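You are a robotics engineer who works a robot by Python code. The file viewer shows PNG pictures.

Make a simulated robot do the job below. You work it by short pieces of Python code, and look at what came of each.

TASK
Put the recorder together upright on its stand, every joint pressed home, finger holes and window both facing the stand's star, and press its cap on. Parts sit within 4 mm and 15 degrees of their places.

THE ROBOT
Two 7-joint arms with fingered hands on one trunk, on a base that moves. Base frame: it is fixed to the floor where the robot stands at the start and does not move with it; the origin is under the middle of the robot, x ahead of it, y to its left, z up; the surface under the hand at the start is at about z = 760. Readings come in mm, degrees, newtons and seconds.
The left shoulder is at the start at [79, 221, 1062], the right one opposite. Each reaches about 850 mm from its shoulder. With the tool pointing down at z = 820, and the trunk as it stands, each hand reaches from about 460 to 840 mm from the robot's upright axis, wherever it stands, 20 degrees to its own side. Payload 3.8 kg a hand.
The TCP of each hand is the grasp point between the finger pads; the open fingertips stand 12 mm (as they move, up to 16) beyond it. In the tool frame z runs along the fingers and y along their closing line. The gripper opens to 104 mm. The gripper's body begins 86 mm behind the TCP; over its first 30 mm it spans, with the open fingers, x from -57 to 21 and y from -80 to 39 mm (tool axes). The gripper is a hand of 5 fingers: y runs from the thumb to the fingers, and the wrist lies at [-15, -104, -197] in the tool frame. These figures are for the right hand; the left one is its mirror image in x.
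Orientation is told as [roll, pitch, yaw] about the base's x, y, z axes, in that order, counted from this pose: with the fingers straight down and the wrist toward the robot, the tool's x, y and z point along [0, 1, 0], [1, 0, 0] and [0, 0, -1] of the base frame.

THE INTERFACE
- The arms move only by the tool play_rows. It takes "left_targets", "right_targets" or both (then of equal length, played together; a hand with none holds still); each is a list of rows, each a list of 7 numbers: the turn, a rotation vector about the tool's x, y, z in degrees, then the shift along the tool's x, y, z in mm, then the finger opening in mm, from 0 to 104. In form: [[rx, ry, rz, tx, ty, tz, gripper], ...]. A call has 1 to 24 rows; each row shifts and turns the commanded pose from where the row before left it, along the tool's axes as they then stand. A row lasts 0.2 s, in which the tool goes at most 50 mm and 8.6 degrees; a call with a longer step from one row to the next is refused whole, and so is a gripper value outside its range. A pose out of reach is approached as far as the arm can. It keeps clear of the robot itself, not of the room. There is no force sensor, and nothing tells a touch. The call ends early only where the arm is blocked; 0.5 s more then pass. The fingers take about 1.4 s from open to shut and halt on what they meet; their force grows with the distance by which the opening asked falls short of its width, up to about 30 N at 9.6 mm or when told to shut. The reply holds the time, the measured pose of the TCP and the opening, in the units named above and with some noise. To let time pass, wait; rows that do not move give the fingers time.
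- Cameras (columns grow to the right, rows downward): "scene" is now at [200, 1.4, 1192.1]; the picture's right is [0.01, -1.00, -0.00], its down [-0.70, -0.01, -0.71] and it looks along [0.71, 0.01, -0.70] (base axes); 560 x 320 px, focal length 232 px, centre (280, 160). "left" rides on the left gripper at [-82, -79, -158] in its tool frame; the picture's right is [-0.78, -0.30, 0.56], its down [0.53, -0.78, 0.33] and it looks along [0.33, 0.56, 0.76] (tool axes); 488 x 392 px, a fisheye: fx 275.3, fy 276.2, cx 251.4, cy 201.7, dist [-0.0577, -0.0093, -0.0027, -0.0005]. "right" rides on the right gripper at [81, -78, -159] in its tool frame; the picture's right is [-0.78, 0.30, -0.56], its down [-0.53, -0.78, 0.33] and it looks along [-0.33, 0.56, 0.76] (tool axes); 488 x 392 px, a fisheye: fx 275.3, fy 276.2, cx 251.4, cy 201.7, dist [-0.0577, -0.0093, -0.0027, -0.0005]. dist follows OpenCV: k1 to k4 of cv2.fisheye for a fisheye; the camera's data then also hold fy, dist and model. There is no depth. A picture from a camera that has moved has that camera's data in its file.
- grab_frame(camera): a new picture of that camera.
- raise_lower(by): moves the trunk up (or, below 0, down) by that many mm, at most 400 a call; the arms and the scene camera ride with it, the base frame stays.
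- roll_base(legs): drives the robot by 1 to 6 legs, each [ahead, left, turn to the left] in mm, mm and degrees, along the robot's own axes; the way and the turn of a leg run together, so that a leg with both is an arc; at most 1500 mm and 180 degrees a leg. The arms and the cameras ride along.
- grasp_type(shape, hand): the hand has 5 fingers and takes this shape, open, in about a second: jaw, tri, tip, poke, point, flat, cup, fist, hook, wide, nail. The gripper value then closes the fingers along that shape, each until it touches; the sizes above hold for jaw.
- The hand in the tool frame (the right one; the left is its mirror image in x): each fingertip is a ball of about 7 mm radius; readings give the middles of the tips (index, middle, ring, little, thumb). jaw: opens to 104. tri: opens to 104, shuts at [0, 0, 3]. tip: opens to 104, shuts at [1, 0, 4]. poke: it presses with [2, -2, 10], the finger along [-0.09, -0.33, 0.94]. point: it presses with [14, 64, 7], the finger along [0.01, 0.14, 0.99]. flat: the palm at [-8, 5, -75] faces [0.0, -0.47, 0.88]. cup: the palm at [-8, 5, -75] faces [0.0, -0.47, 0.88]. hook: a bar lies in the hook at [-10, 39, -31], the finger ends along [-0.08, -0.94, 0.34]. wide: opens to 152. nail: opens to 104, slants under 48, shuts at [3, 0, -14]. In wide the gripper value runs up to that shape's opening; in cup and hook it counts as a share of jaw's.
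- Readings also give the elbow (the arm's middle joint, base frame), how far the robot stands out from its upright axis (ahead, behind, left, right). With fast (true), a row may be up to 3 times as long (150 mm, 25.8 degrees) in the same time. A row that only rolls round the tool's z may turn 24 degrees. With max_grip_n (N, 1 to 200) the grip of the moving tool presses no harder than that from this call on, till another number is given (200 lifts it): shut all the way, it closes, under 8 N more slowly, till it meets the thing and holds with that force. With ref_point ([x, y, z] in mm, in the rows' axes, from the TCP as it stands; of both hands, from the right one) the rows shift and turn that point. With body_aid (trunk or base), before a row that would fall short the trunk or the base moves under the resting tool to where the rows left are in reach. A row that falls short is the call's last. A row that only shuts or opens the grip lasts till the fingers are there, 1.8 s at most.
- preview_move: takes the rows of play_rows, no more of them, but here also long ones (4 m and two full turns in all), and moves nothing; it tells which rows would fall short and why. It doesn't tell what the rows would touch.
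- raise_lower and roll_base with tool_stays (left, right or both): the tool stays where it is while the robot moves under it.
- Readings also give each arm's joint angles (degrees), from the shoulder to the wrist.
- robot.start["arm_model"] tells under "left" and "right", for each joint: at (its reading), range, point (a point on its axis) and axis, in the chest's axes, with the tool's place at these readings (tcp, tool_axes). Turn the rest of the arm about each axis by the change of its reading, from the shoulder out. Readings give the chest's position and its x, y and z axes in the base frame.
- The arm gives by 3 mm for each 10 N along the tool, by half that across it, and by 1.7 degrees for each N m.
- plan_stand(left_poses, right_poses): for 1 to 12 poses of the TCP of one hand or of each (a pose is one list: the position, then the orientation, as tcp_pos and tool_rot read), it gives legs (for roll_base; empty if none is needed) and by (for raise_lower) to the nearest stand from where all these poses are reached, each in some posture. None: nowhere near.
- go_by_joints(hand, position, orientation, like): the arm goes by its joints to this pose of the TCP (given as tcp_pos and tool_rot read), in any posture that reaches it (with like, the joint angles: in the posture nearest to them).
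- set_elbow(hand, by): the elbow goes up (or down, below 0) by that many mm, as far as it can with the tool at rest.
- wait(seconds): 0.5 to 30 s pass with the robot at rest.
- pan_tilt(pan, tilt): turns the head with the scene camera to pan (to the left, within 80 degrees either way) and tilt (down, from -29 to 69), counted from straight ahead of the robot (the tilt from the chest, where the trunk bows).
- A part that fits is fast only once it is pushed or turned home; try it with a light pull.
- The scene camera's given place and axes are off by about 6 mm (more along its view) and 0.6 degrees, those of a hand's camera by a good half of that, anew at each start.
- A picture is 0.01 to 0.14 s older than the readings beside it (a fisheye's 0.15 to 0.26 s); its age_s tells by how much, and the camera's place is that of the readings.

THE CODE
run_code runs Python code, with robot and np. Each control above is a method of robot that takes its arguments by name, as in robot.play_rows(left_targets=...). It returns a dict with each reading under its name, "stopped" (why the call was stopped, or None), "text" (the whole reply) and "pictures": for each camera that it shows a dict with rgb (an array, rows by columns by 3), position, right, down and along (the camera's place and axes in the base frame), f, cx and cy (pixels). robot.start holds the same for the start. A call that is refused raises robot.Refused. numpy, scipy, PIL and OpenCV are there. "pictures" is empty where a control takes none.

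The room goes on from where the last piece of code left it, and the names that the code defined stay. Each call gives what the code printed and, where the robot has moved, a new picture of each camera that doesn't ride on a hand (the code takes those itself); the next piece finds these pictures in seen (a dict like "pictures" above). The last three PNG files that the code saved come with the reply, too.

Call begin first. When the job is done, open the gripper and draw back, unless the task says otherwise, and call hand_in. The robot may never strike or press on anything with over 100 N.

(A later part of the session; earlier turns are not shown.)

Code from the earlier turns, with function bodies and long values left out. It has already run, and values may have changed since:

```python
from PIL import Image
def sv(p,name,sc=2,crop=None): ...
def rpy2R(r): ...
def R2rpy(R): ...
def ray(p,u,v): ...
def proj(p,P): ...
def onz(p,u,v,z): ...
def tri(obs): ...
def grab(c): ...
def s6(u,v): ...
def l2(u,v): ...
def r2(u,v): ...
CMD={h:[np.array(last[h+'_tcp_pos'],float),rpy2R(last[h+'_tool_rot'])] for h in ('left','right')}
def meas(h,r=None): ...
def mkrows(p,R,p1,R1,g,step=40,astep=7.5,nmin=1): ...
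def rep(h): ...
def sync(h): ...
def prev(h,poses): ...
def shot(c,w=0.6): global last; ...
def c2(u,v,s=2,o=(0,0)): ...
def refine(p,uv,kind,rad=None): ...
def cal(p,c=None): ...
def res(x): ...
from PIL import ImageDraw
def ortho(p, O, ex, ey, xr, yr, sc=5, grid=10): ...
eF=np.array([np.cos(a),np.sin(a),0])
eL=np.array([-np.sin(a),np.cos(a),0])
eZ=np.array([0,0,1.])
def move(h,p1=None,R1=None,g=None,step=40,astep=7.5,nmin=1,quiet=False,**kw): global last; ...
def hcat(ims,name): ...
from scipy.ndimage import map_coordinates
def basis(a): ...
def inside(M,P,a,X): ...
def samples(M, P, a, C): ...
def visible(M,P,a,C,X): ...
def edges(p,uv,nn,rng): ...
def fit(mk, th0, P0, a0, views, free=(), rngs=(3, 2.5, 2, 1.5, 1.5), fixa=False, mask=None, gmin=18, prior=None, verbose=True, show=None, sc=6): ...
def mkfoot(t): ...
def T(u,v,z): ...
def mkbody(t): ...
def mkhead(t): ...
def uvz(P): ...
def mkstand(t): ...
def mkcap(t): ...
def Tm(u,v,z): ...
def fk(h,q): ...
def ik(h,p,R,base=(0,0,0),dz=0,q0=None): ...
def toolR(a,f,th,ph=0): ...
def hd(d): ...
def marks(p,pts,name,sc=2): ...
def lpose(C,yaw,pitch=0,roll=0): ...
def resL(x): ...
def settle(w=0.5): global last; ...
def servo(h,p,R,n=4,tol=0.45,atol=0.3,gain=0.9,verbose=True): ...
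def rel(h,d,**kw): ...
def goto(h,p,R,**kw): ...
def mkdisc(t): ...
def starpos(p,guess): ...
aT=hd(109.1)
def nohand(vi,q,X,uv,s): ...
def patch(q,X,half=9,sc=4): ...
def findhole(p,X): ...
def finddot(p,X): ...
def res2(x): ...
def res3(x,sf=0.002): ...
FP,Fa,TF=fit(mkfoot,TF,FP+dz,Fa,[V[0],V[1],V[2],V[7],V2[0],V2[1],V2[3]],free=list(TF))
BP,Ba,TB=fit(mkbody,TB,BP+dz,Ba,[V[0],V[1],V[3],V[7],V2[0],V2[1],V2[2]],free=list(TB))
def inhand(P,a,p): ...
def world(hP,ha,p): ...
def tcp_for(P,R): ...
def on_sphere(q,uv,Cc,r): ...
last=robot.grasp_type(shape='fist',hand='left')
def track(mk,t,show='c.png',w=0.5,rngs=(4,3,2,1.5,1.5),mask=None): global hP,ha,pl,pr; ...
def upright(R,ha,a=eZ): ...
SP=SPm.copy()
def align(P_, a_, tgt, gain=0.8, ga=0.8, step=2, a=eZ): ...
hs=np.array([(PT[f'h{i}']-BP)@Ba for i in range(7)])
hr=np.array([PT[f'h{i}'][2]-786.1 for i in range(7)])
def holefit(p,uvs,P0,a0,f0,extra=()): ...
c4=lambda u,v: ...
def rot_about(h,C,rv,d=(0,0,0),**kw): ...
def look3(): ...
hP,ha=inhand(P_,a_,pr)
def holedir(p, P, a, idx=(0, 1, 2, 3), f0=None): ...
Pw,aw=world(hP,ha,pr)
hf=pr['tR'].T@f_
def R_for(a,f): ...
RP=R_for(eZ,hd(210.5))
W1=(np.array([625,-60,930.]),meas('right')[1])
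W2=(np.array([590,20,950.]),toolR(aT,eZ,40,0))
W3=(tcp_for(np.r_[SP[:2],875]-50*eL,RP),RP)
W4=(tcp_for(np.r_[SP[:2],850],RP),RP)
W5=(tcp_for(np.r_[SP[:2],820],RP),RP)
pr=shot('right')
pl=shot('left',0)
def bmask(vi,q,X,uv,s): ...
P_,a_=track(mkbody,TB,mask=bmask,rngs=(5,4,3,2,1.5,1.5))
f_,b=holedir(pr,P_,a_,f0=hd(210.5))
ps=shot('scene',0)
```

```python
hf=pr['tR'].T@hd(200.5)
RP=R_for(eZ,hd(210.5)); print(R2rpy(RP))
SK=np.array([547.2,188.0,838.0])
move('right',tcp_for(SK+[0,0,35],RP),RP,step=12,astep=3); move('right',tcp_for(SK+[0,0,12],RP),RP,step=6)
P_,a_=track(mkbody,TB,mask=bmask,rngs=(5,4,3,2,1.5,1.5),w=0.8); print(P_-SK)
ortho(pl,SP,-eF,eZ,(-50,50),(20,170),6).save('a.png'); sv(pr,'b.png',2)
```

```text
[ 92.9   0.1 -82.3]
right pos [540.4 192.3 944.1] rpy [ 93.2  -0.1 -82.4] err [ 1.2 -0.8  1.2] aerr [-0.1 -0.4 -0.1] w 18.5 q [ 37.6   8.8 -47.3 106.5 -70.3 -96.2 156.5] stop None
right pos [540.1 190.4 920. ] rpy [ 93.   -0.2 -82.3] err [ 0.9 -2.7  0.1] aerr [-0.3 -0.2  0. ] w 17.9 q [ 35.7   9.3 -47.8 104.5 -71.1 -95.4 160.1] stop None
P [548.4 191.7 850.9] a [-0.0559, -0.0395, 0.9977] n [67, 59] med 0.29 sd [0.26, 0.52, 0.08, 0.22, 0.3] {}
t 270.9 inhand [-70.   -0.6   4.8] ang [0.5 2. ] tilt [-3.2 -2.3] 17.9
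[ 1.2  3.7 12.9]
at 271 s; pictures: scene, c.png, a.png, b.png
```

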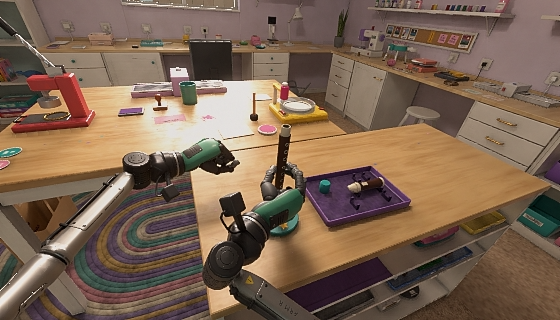

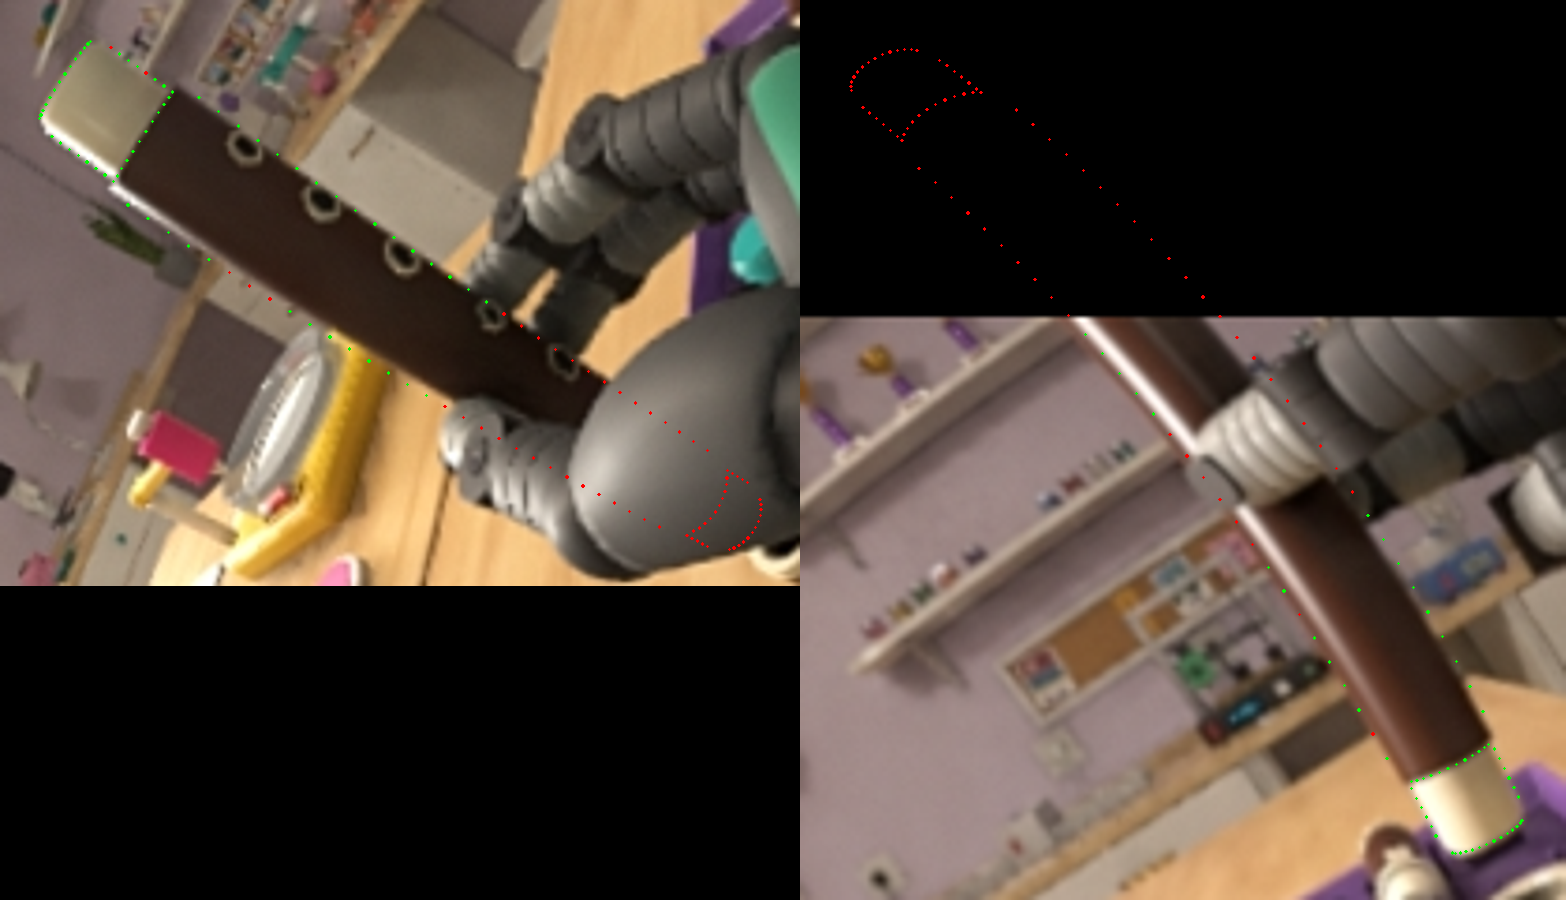

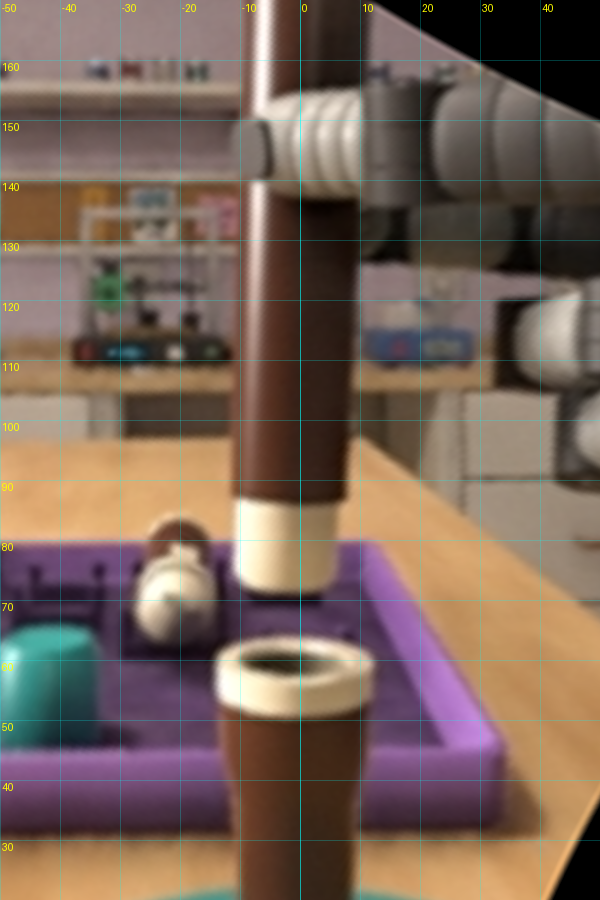

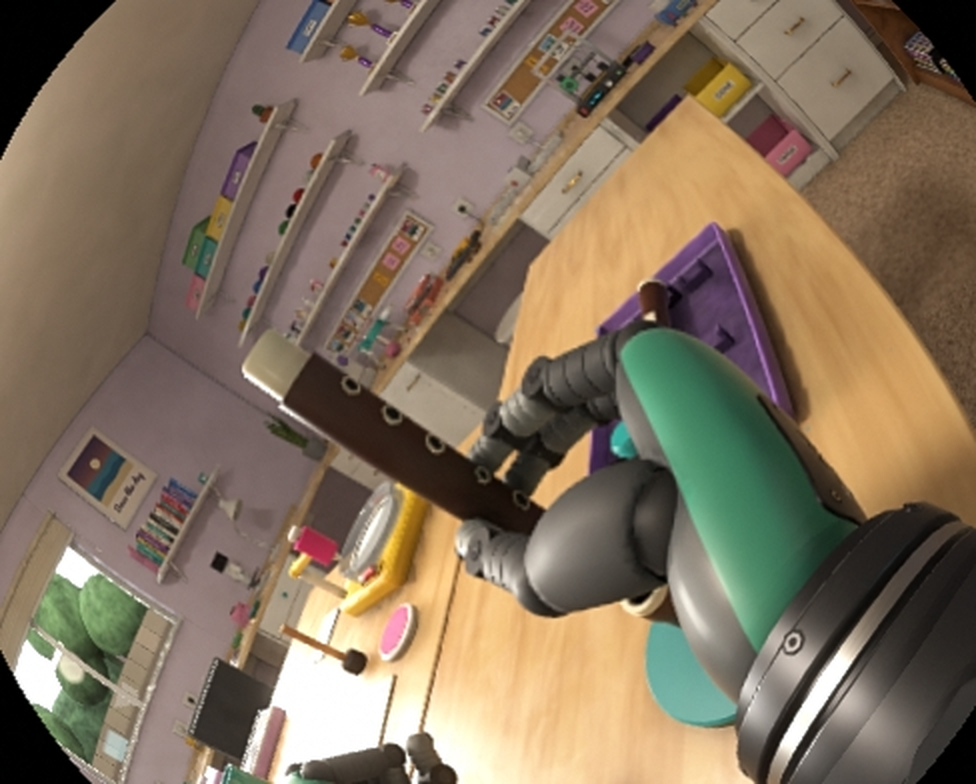

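```python
align(P_,a_,SK+[0,0,10],gain=0.7,ga=0.8)
P_,a_=track(mkbody,TB,mask=bmask,rngs=(4,3,2,1.5,1.5),w=0.8); print(P_-SK)
def sidefit(mk,t,P,a,p,fixa=True,mask=None,show=None):
    # left-only fit with the depth (y) held
    return fit(mk,t,P,a,[p],prior=[30,.01,30,.01 if fixa else 10,.01 if fixa else 10],mask=mask,show=show)
FL,_,_=sidefit(mkfoot,TF,np.r_[SK[:2],775.5],eZ,pl)
im=Image.fromarray(pr['rgb']).crop((290,275,370,365)).resize((800,900),Image.BICUBIC); d=ImageDraw.Draw(im); q=cal(pr); t=np.linspace(0,2*np.pi,40)
for z,r in((838,12.7),(832.6,12.7),(775.5,53.5)):
    for uv in proj(q,np.c_[SK[0]+r*np.cos(t),SK[1]+r*np.sin(t),z+0*t]):
        u,v=(uv+.5-[290,275])*10; d.ellipse([u-2,v-2,u+2,v+2],fill='lime')
hcat([ortho(pl,SP,-eF,eZ,(-50,50),(20,170),6),im],'a.png')
```

```text
P [548.4 188.5 848.8] a [-0.0128, -0.0113, 0.9999] n [71, 59] med 0.31 sd [0.27, 0.56, 0.09, 0.22, 0.21] {}
t 272.6 inhand [-70.    1.2   5. ] ang [0.3 1.7] tilt [-0.7 -0.6] 18.2
[ 1.2  0.5 10.8]
P [547.6 188.  774.3] a [-0.0, 0.0, 1.0] n [102] med 0.37 sd [0.13, 0.01, 0.11, 0.01, 0.01] {}
at 273 s; pictures: scene, c.png, a.png
```

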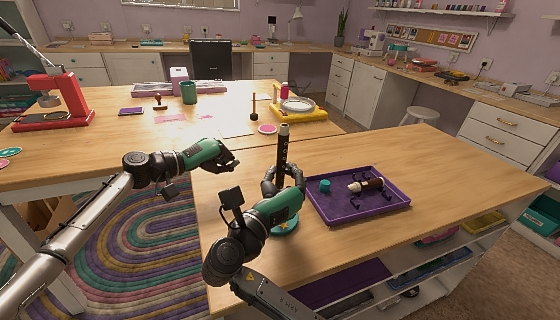

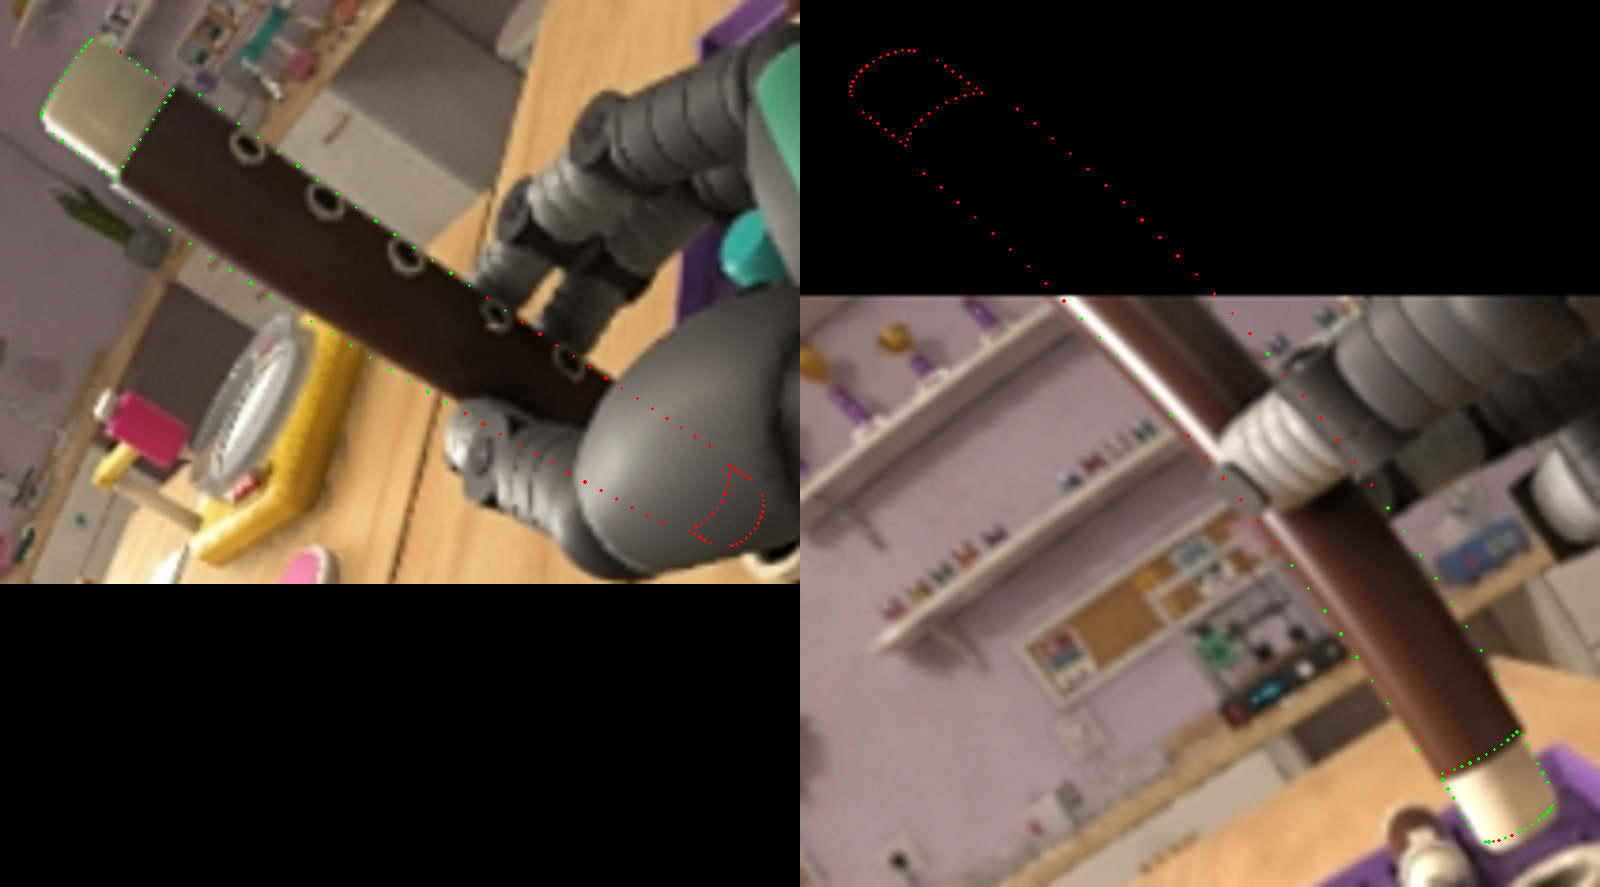

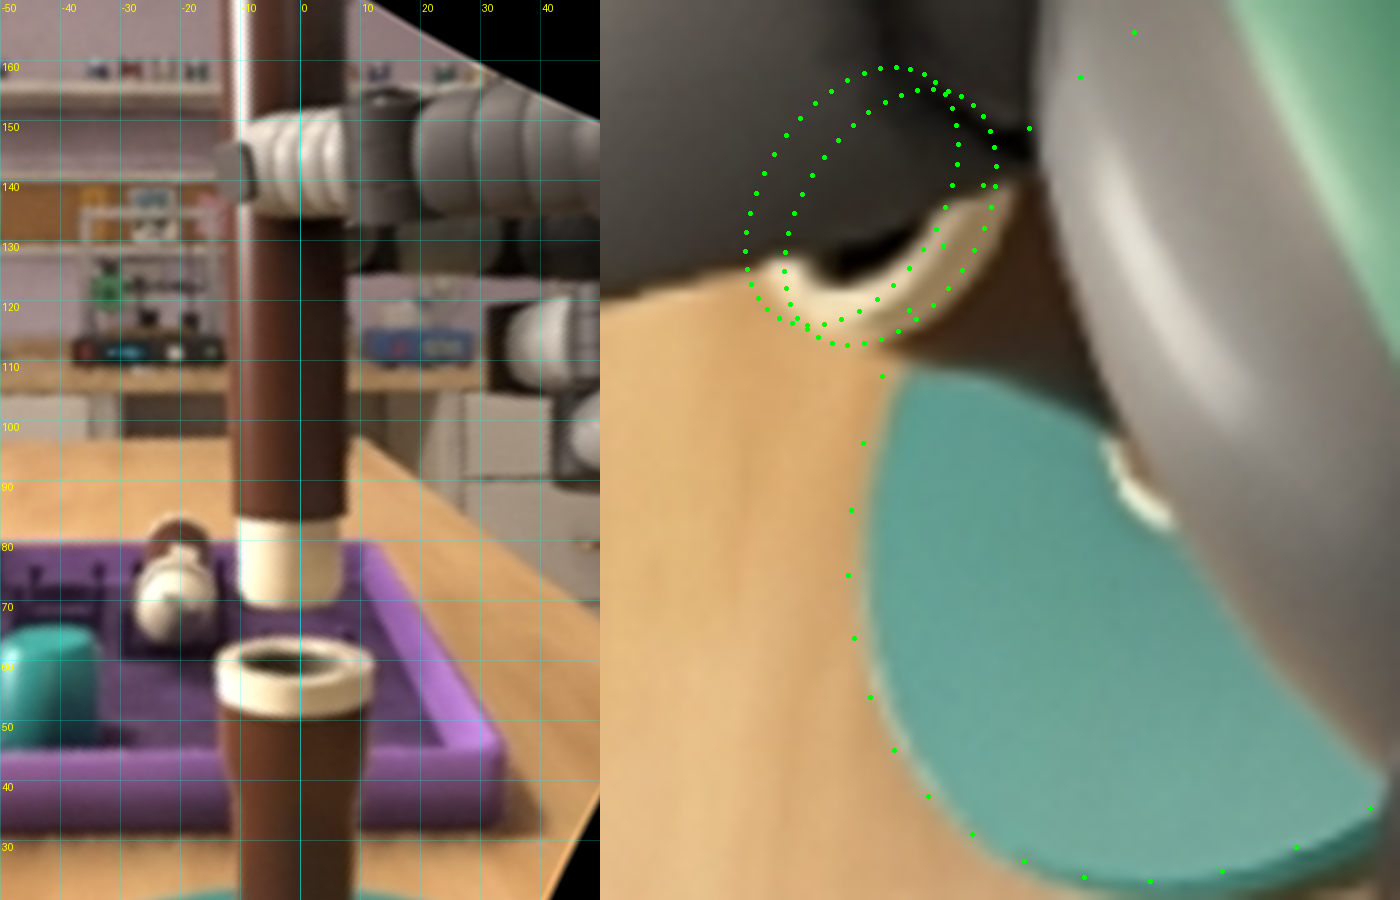

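```python
def stat(mk,t,ref,mask):
    P,a=track(mk,t,mask=mask,rngs=(3,2,1.5,1.5)); print('    off',P-ref,'lat',round(float((P-ref)@eF),1),'meas-cmd',meas('right')[0]-CMD['right'][0]); return P,a
SK=np.r_[FL[:2],FL[2]+62.5]
rel('right',-0.8*eF+[0,0,-8],step=2,quiet=True); P_,a_=stat(mkbody,TB,SK,bmask)
ims=[ortho(pl,SP,-eF,eZ,(-30,30),(30,110),8)]
e=(SK-P_)*[1,1,0]
rel('right',0.5*e+[0,0,-3],step=1.5,quiet=True); P_,a_=stat(mkbody,TB,SK,bmask); ims.append(ortho(pl,SP,-eF,eZ,(-30,30),(30,110),8))
if np.linalg.norm((SK-P_)[:2])<1.6:
    rel('right',[0,0,-4],step=1.5,quiet=True); P_,a_=stat(mkbody,TB,SK,bmask); ims.append(ortho(pl,SP,-eF,eZ,(-30,30),(30,110),8))
hcat(ims,'a.png')
```

```text
P [546.9 186.2 842.2] a [-0.0054, -0.0029, 1.0] n [69, 45] med 0.27 sd [0.27, 0.56, 0.08, 0.22, 0.22] {}
t 274.4 inhand [-69.2   2.8   4.2] ang [-0.2  1.3] tilt [-0.3 -0.2] 18.2
    off [-0.8 -1.8  5.4] lat -1.3 meas-cmd [ 0.8 -2.6  1.1]
P [546.1 191.7 839.6] a [-0.0046, -0.008, 1.0] n [58, 66] med 0.48 sd [0.24, 0.58, 0.11, 0.23, 0.21] {}
t 275.7 inhand [-68.7  -0.8   2.8] ang [-0.2  1.5] tilt [-0.3 -0.5] 17.9
    off [-1.5  3.7  2.8] lat -0.2 meas-cmd [ 1.6 -1.5  1. ]
at 276 s; pictures: scene, c.png, a.png
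```

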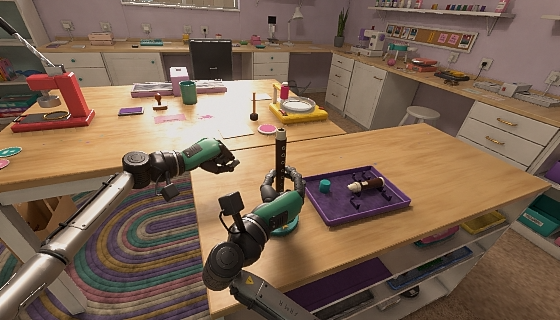

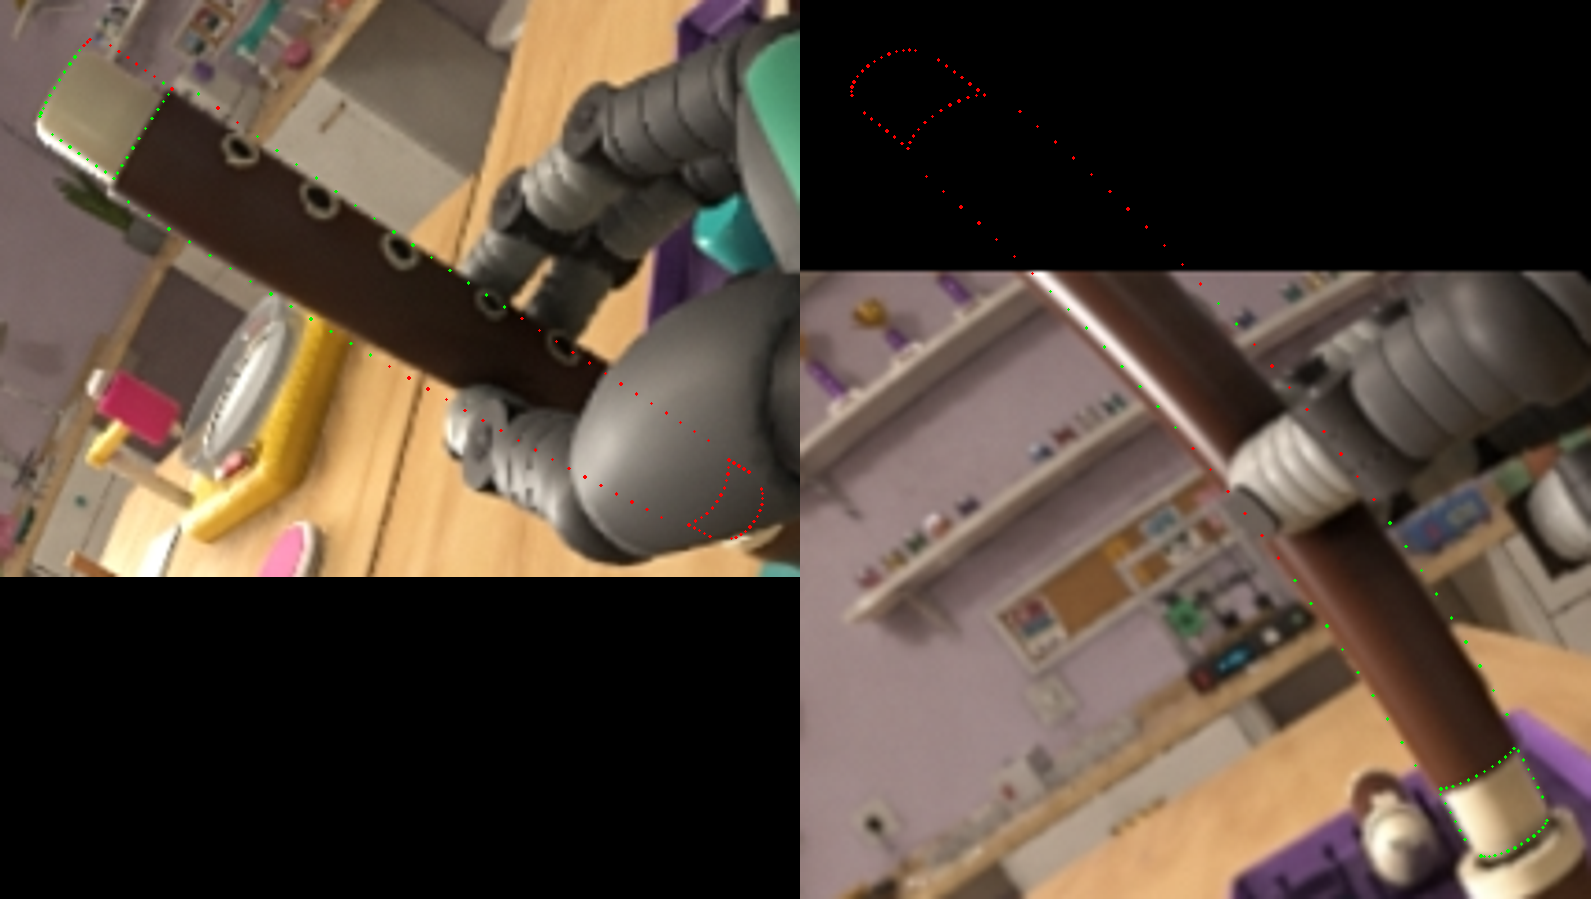

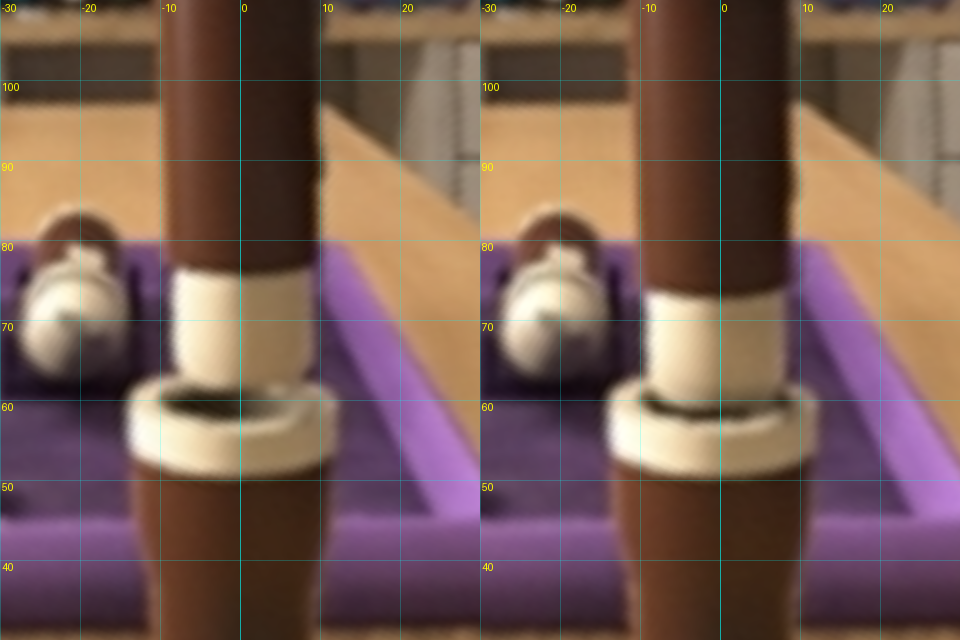

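```python
def sidestat(mk,t,P,a,ref,mask=None,w=0.5):
    global pr,pl
    pr=shot('right',w);pl=shot('left',0)
    P,a,_=fit(mk,t,np.r_[P[0]+(P[1]-ref[1])*eF[1]/eF[0],ref[1],P[2]],eZ,[pl],prior=[30,.01,30,.01,10] if False else [30,.01,30,10,10],mask=mask,verbose=False,rngs=(4,3,2,1.5))
    print('t',last['time_s'],'side: lat',round(float((P-ref)@eF),1),'dz',round(float(P[2]-ref[2]),1),'lean',round(float(np.degrees(a@eF)),1),'meas',meas('right')[0],'meas-cmd',meas('right')[0]-CMD['right'][0],last['right_grip_width']); return P,a
lmask=lambda vi,q,X,uv,s:((s>8)&(s<55))|(s>85)
ims=[]; crops=[]
for dz_ in (2.5,2.5):
    rel('right',[0,0,-dz_],step=1.25,quiet=True); P_,a_=sidestat(mkbody,TB,P_-[0,0,dz_],a_,SK,lmask); ims.append(ortho(pl,SP,-eF,eZ,(-30,30),(30,110),8))
hcat(ims,'a.png'); sv(pr,'b.png',5,(110,155,350,330))
```

```text
t 276.9 side: lat -1.1 dz -2.8 lean -0.0 meas [542.3 192.6 906.8] meas-cmd [ 1.2 -0.7  2.1] 17.9
t 278.1 side: lat -3.2 dz -5.9 lean -0.8 meas [541.9 190.2 905.6] meas-cmd [ 0.8 -3.1  3.4] 17.9
at 278 s; pictures: scene, a.png, b.png
```

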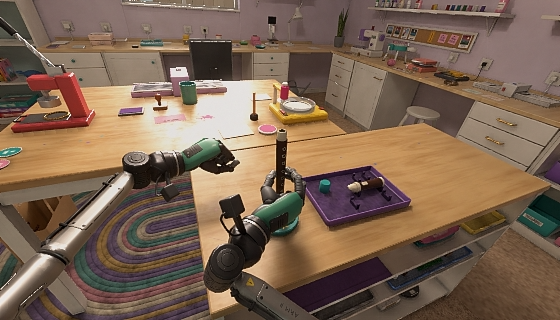

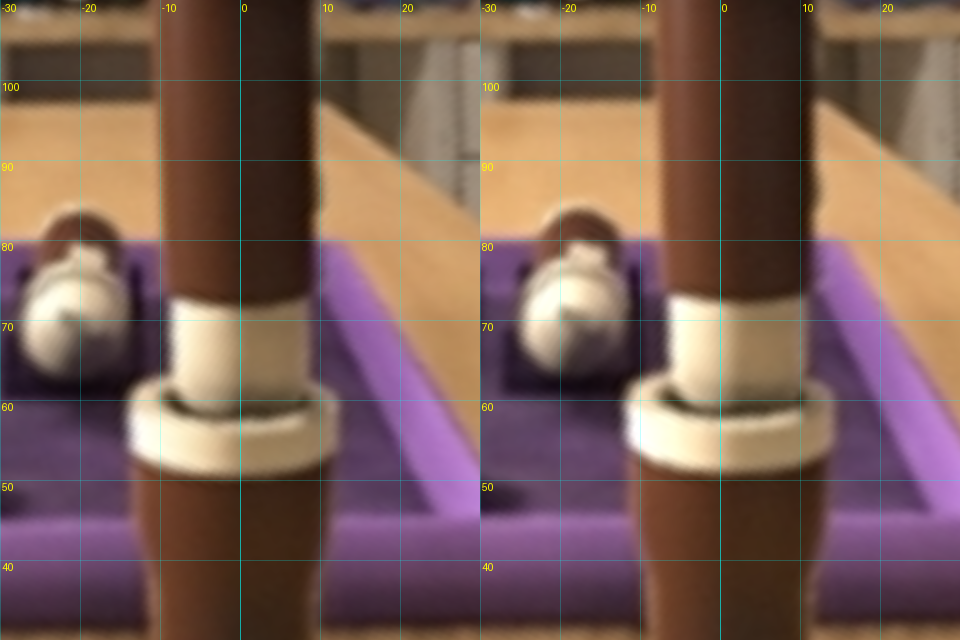

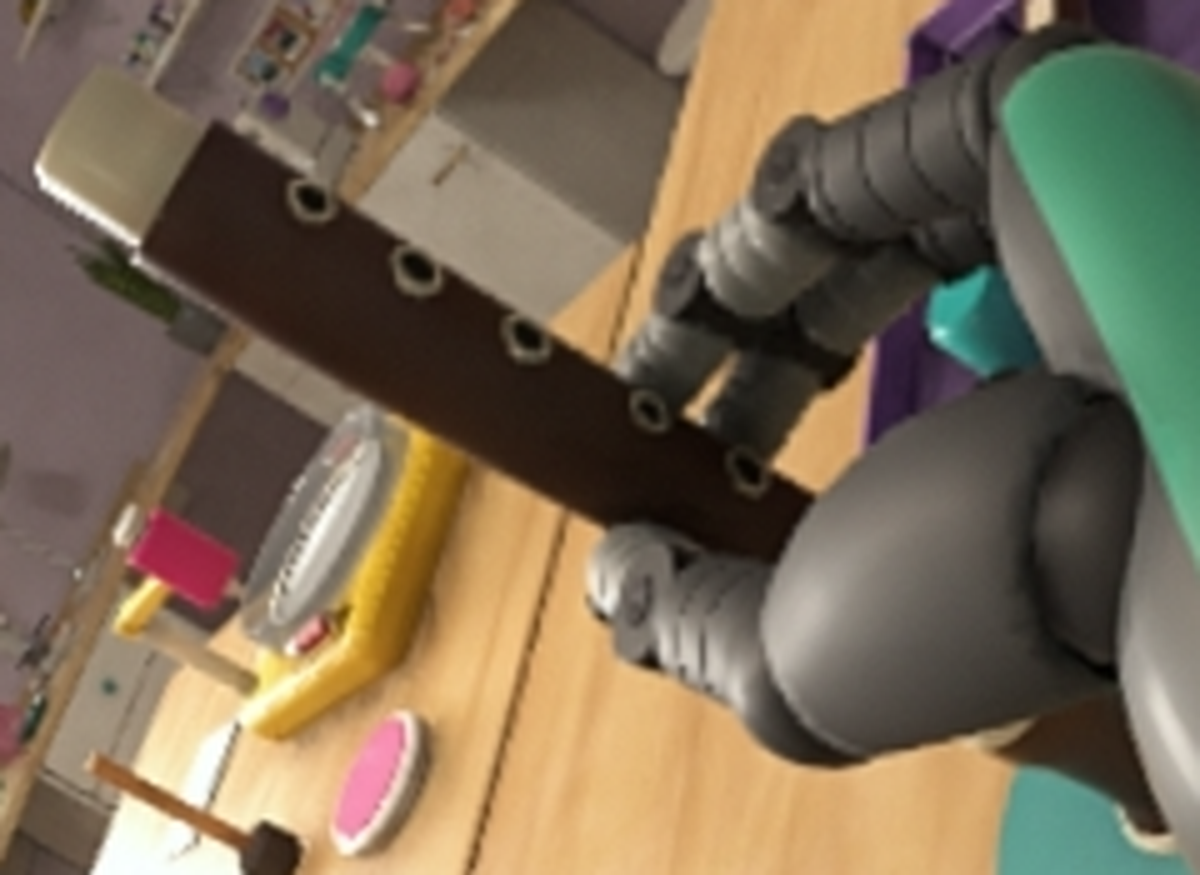

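```python
rel('right',[0,0,4.5],step=1.5,quiet=True); settle()
plLow=shot('left'); prLow=shot('right',0)
LLOW=[CMD['left'][0].copy(),CMD['left'][1].copy()]
p,R=lpose([490,345,1010],-55,-12); print(p,ik('left',p,R)[:2],np.linalg.norm((p-SP)[:2]))
move('left',p,R,step=12,astep=4); LHIGH=[p,R]
pl=shot('left',0.8); pr=shot('right',0); rep('right')
def face(p,O,xr,yr,sc=8):
    q=cal(p); d=(O-q['position'])*[1,1,0]; d/=np.linalg.norm(d); return ortho(p,O,np.cross(d,eZ),eZ,xr,yr,sc)
hcat([face(plLow,SK,(-30,30),(-40,50)),face(pl,SK,(-30,30),(-40,50))],'a.png'); sv(pl,'b.png',2)
```

```text
[620.3 301.8 871.9] (array([ 88.3,  10.7, -58.6,  49.5,  90.9, -61.7, -42.8]), np.float64(0.001964181810647056)) 135.43997009103674
left pos [621.6 304.2 872.4] rpy [  0.  -12.  -54.7] err [1.3 2.4 0.5] aerr [-0.  -0.   0.3] w 0.0 q [ 89.1  11.1 -60.2  49.4  92.3 -60.9 -42.6] stop None
right pos [541.9 191.2 907.6] rpy [ 90.2  -1.2 -82.2] err [ 0.8 -2.1  0.9] aerr [ 0.2 -0.1  0.1] w 19.3 q [ 35.6   9.6 -48.  104.1 -69.4 -95.9 158.3] stop None
at 283 s; pictures: scene, a.png, b.png
```

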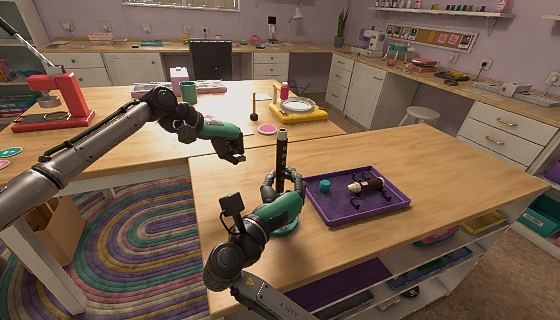

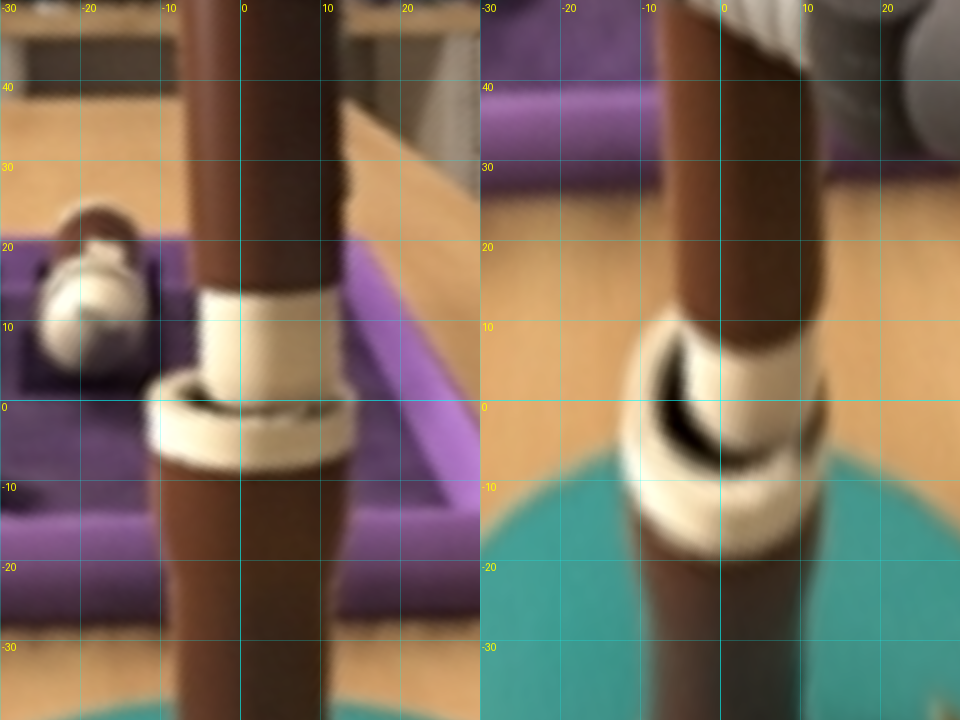

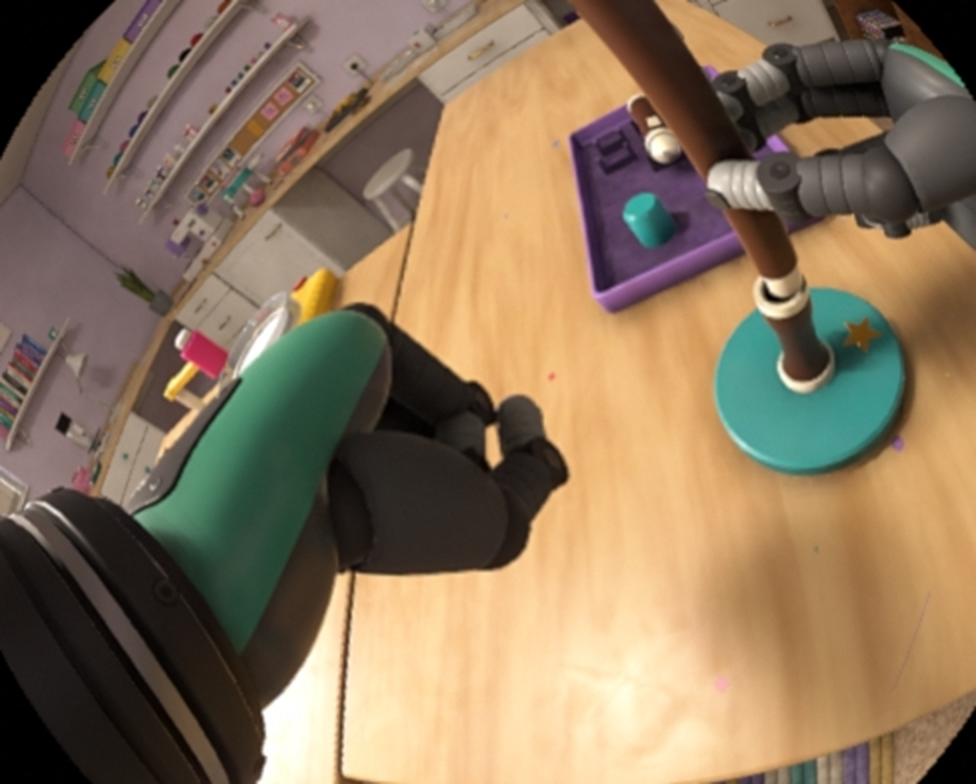

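```python
def jview(O,xr=(-22,22),yr=(-28,28),sc=9):
    global pl,pr
    pl=shot('left',0.5); pr=shot('right',0)
    print('t',last['time_s'],'meas',meas('right')[0],'meas-cmd',meas('right')[0]-CMD['right'][0],last['right_grip_width'])
    return face(pl,O,xr,yr,sc)
ims=[jview(SK)]
rel('right',2.3*eF+1.3*eL+[0,0,0.5],step=1,quiet=True); ims.append(jview(SK))
hcat(ims,'a.png')
```

```text
t 283.6 meas [541.9 191.2 907.6] meas-cmd [ 0.8 -2.1  0.9] 19.3
t 285.1 meas [543.4 192.  908.5] meas-cmd [ 0.6 -3.3  1.3] 19.3
at 285 s; pictures: scene, a.png
```

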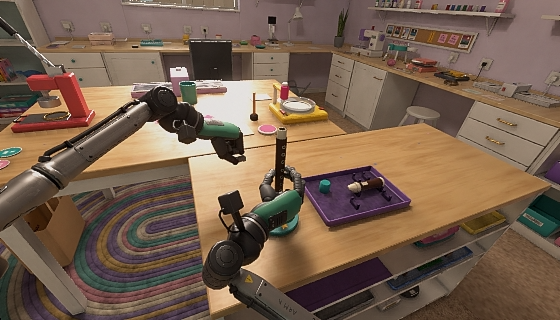

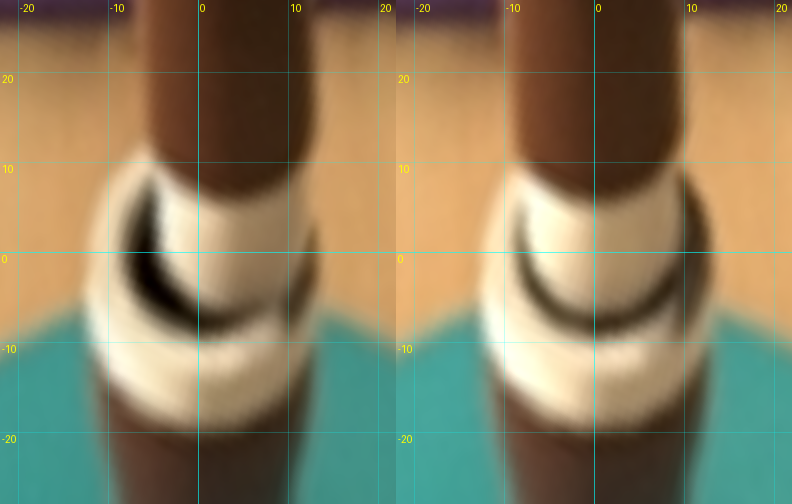

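```python
ims=[]
for dz_ in (2.5,2.5):
    rel('right',[0,0,-dz_],step=1.25,quiet=True); ims.append(jview(SK))
hcat(ims,'a.png')
```

```text
t 286.2 meas [545.  193.7 907.2] meas-cmd [ 2.2 -1.6  2.5] 19.4
t 287.4 meas [544.8 193.2 905.3] meas-cmd [ 2.  -2.1  3.1] 19.4
at 287 s; pictures: scene, a.png
```

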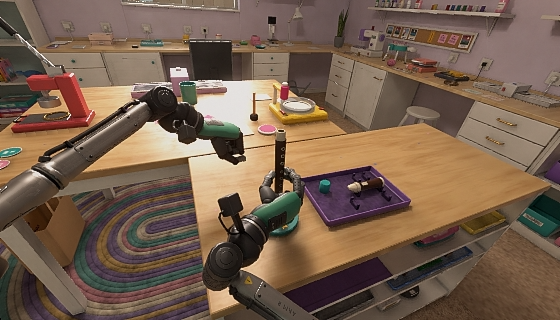

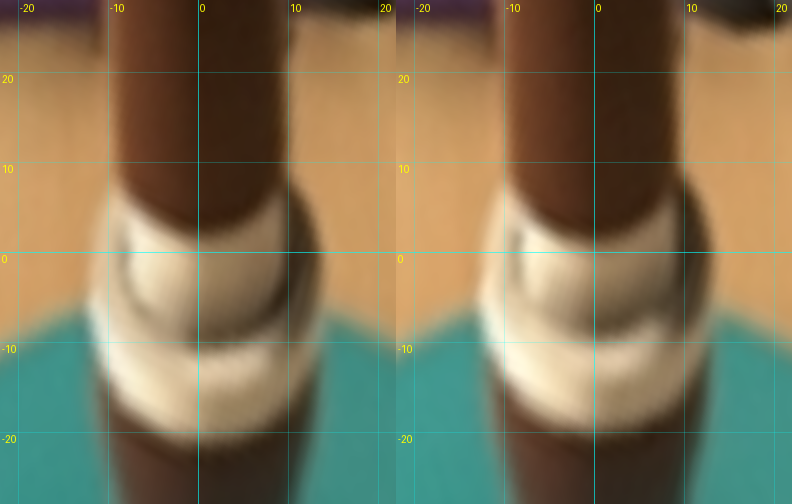

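```python
ims=[]
for dz_ in (3,3):
    rel('right',[0,0,-dz_],step=1.5,quiet=True); ims.append(jview(SK)); print(last['right_fingertips'])
hcat(ims,'a.png'); sv(pr,'b.png',4,(110,155,350,330))
```

```text
t 288.6 meas [544.2 192.1 901.5] meas-cmd [ 1.4 -3.2  2.3] 19.5
[[7.2, 18.9, 4.1], [-9.5, 18.7, 3.5], [-25.9, -3.5, -65.2], [-37.1, -6.1, -70.9], [0.3, -11.7, 2.4]]
t 289.7 meas [544.5 193.3 898.5] meas-cmd [ 1.7 -2.   2.3] 19.5
[[7.2, 18.9, 4.1], [-9.5, 18.7, 3.5], [-25.9, -3.5, -65.2], [-37.1, -6.1, -70.9], [0.3, -11.7, 2.4]]
at 290 s; pictures: scene, a.png, b.png
```

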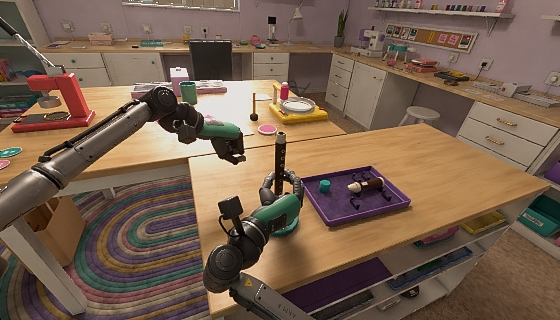

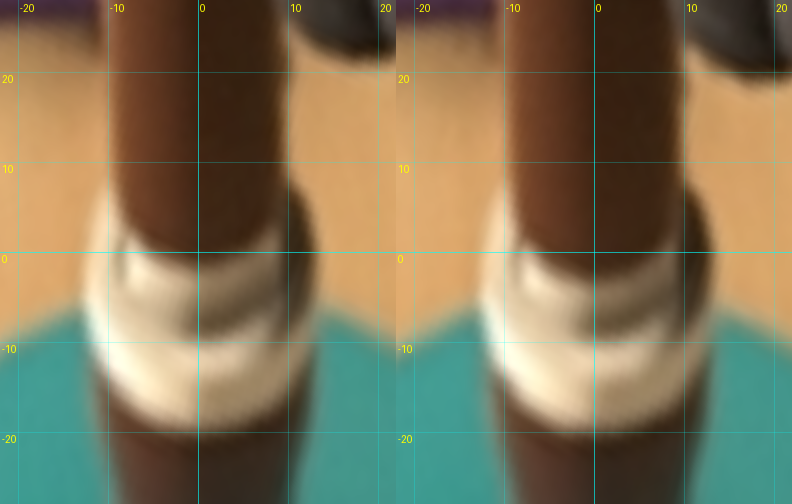

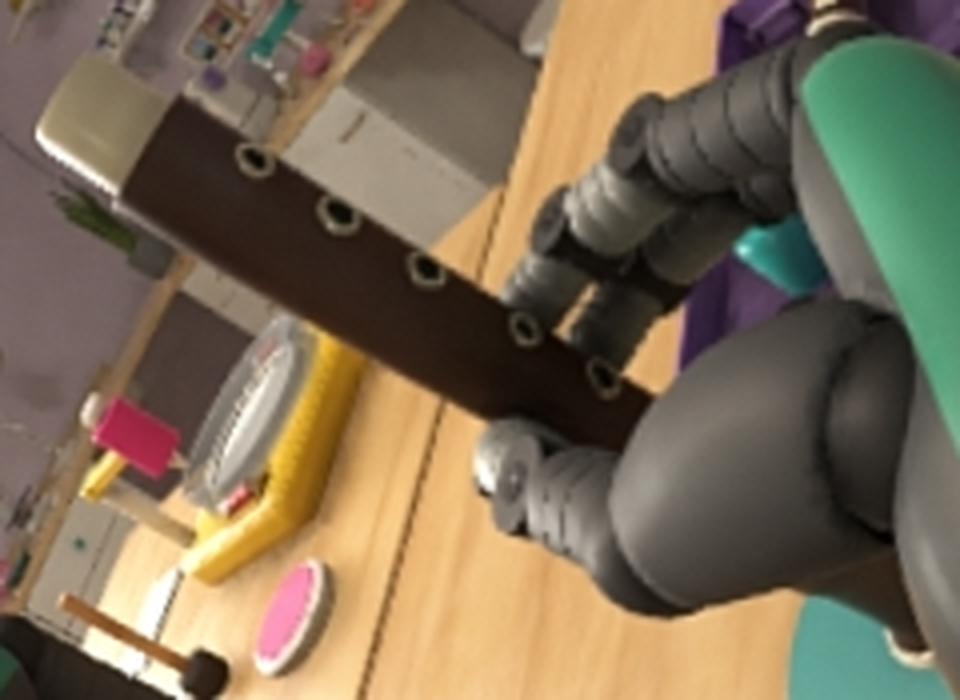

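```python
def bmask2(vi,q,X,uv,s): return (s>75) if vi==0 else (((s>13)&(s<45))|(s>90))
Pb,ab,_=fit(mkbody,TB,SK+[0,0,-7],eZ,[pr,pl],mask=bmask2,show='c.png',rngs=(4,3,2,1.5))
f_,b=holedir(pr,Pb,ab,f0=hd(210.5)); print(b,np.degrees(np.arctan2(f_[1],f_[0]))%360)
q=cal(pl); st=onz(q,*refine(q,proj(q,np.r_[SK[:2],775.5]+36*hd(210)),'star',14),775.5)
Sc,_,_=fit(mkfoot,TF,np.r_[SK[:2],775.5],eZ,[pl],prior=[30,30,.02,.01,.01],mask=lambda vi,q,X,uv,s:s<58); print(st,np.degrees(np.arctan2(*(st-Sc)[[1,0]]))%360)
def scene_face(O,xr,yr,n=4,sc=8):
    acc=None
    for i in range(n):
        ps=shot('scene',0); acc=ps['rgb'].astype(float) if acc is None else acc+ps['rgb']
    ps['rgb']=(255*(acc/n/255)**0.6).astype(np.uint8); return face(ps,O,xr,yr,sc)
scene_face(SK,(-30,30),(50,170)).save('a.png')
```

```text
P [547.5 188.  830. ] a [0.0232, 0.0035, 0.9997] n [57, 45] med 0.33 sd [0.25, 0.26, 0.11, 0.12, 0.15] {}
[(np.float64(-8.0), np.float64(0.0), 62), (np.float64(-5.0), np.float64(0.0), 55), (np.float64(-2.0), np.float64(0.0), 52), (np.float64(1.0), np.float64(0.0), 32)] 207.01020963458907
P [546.9 188.3 775.5] a [-0.0, 0.0, 1.0] n [78] med 0.42 sd [0.16, 0.17, 0.02, 0.01, 0.01] {}
[515.6 170.6 775.5] 209.5548431701148
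at 290 s; pictures: c.png, a.png
```

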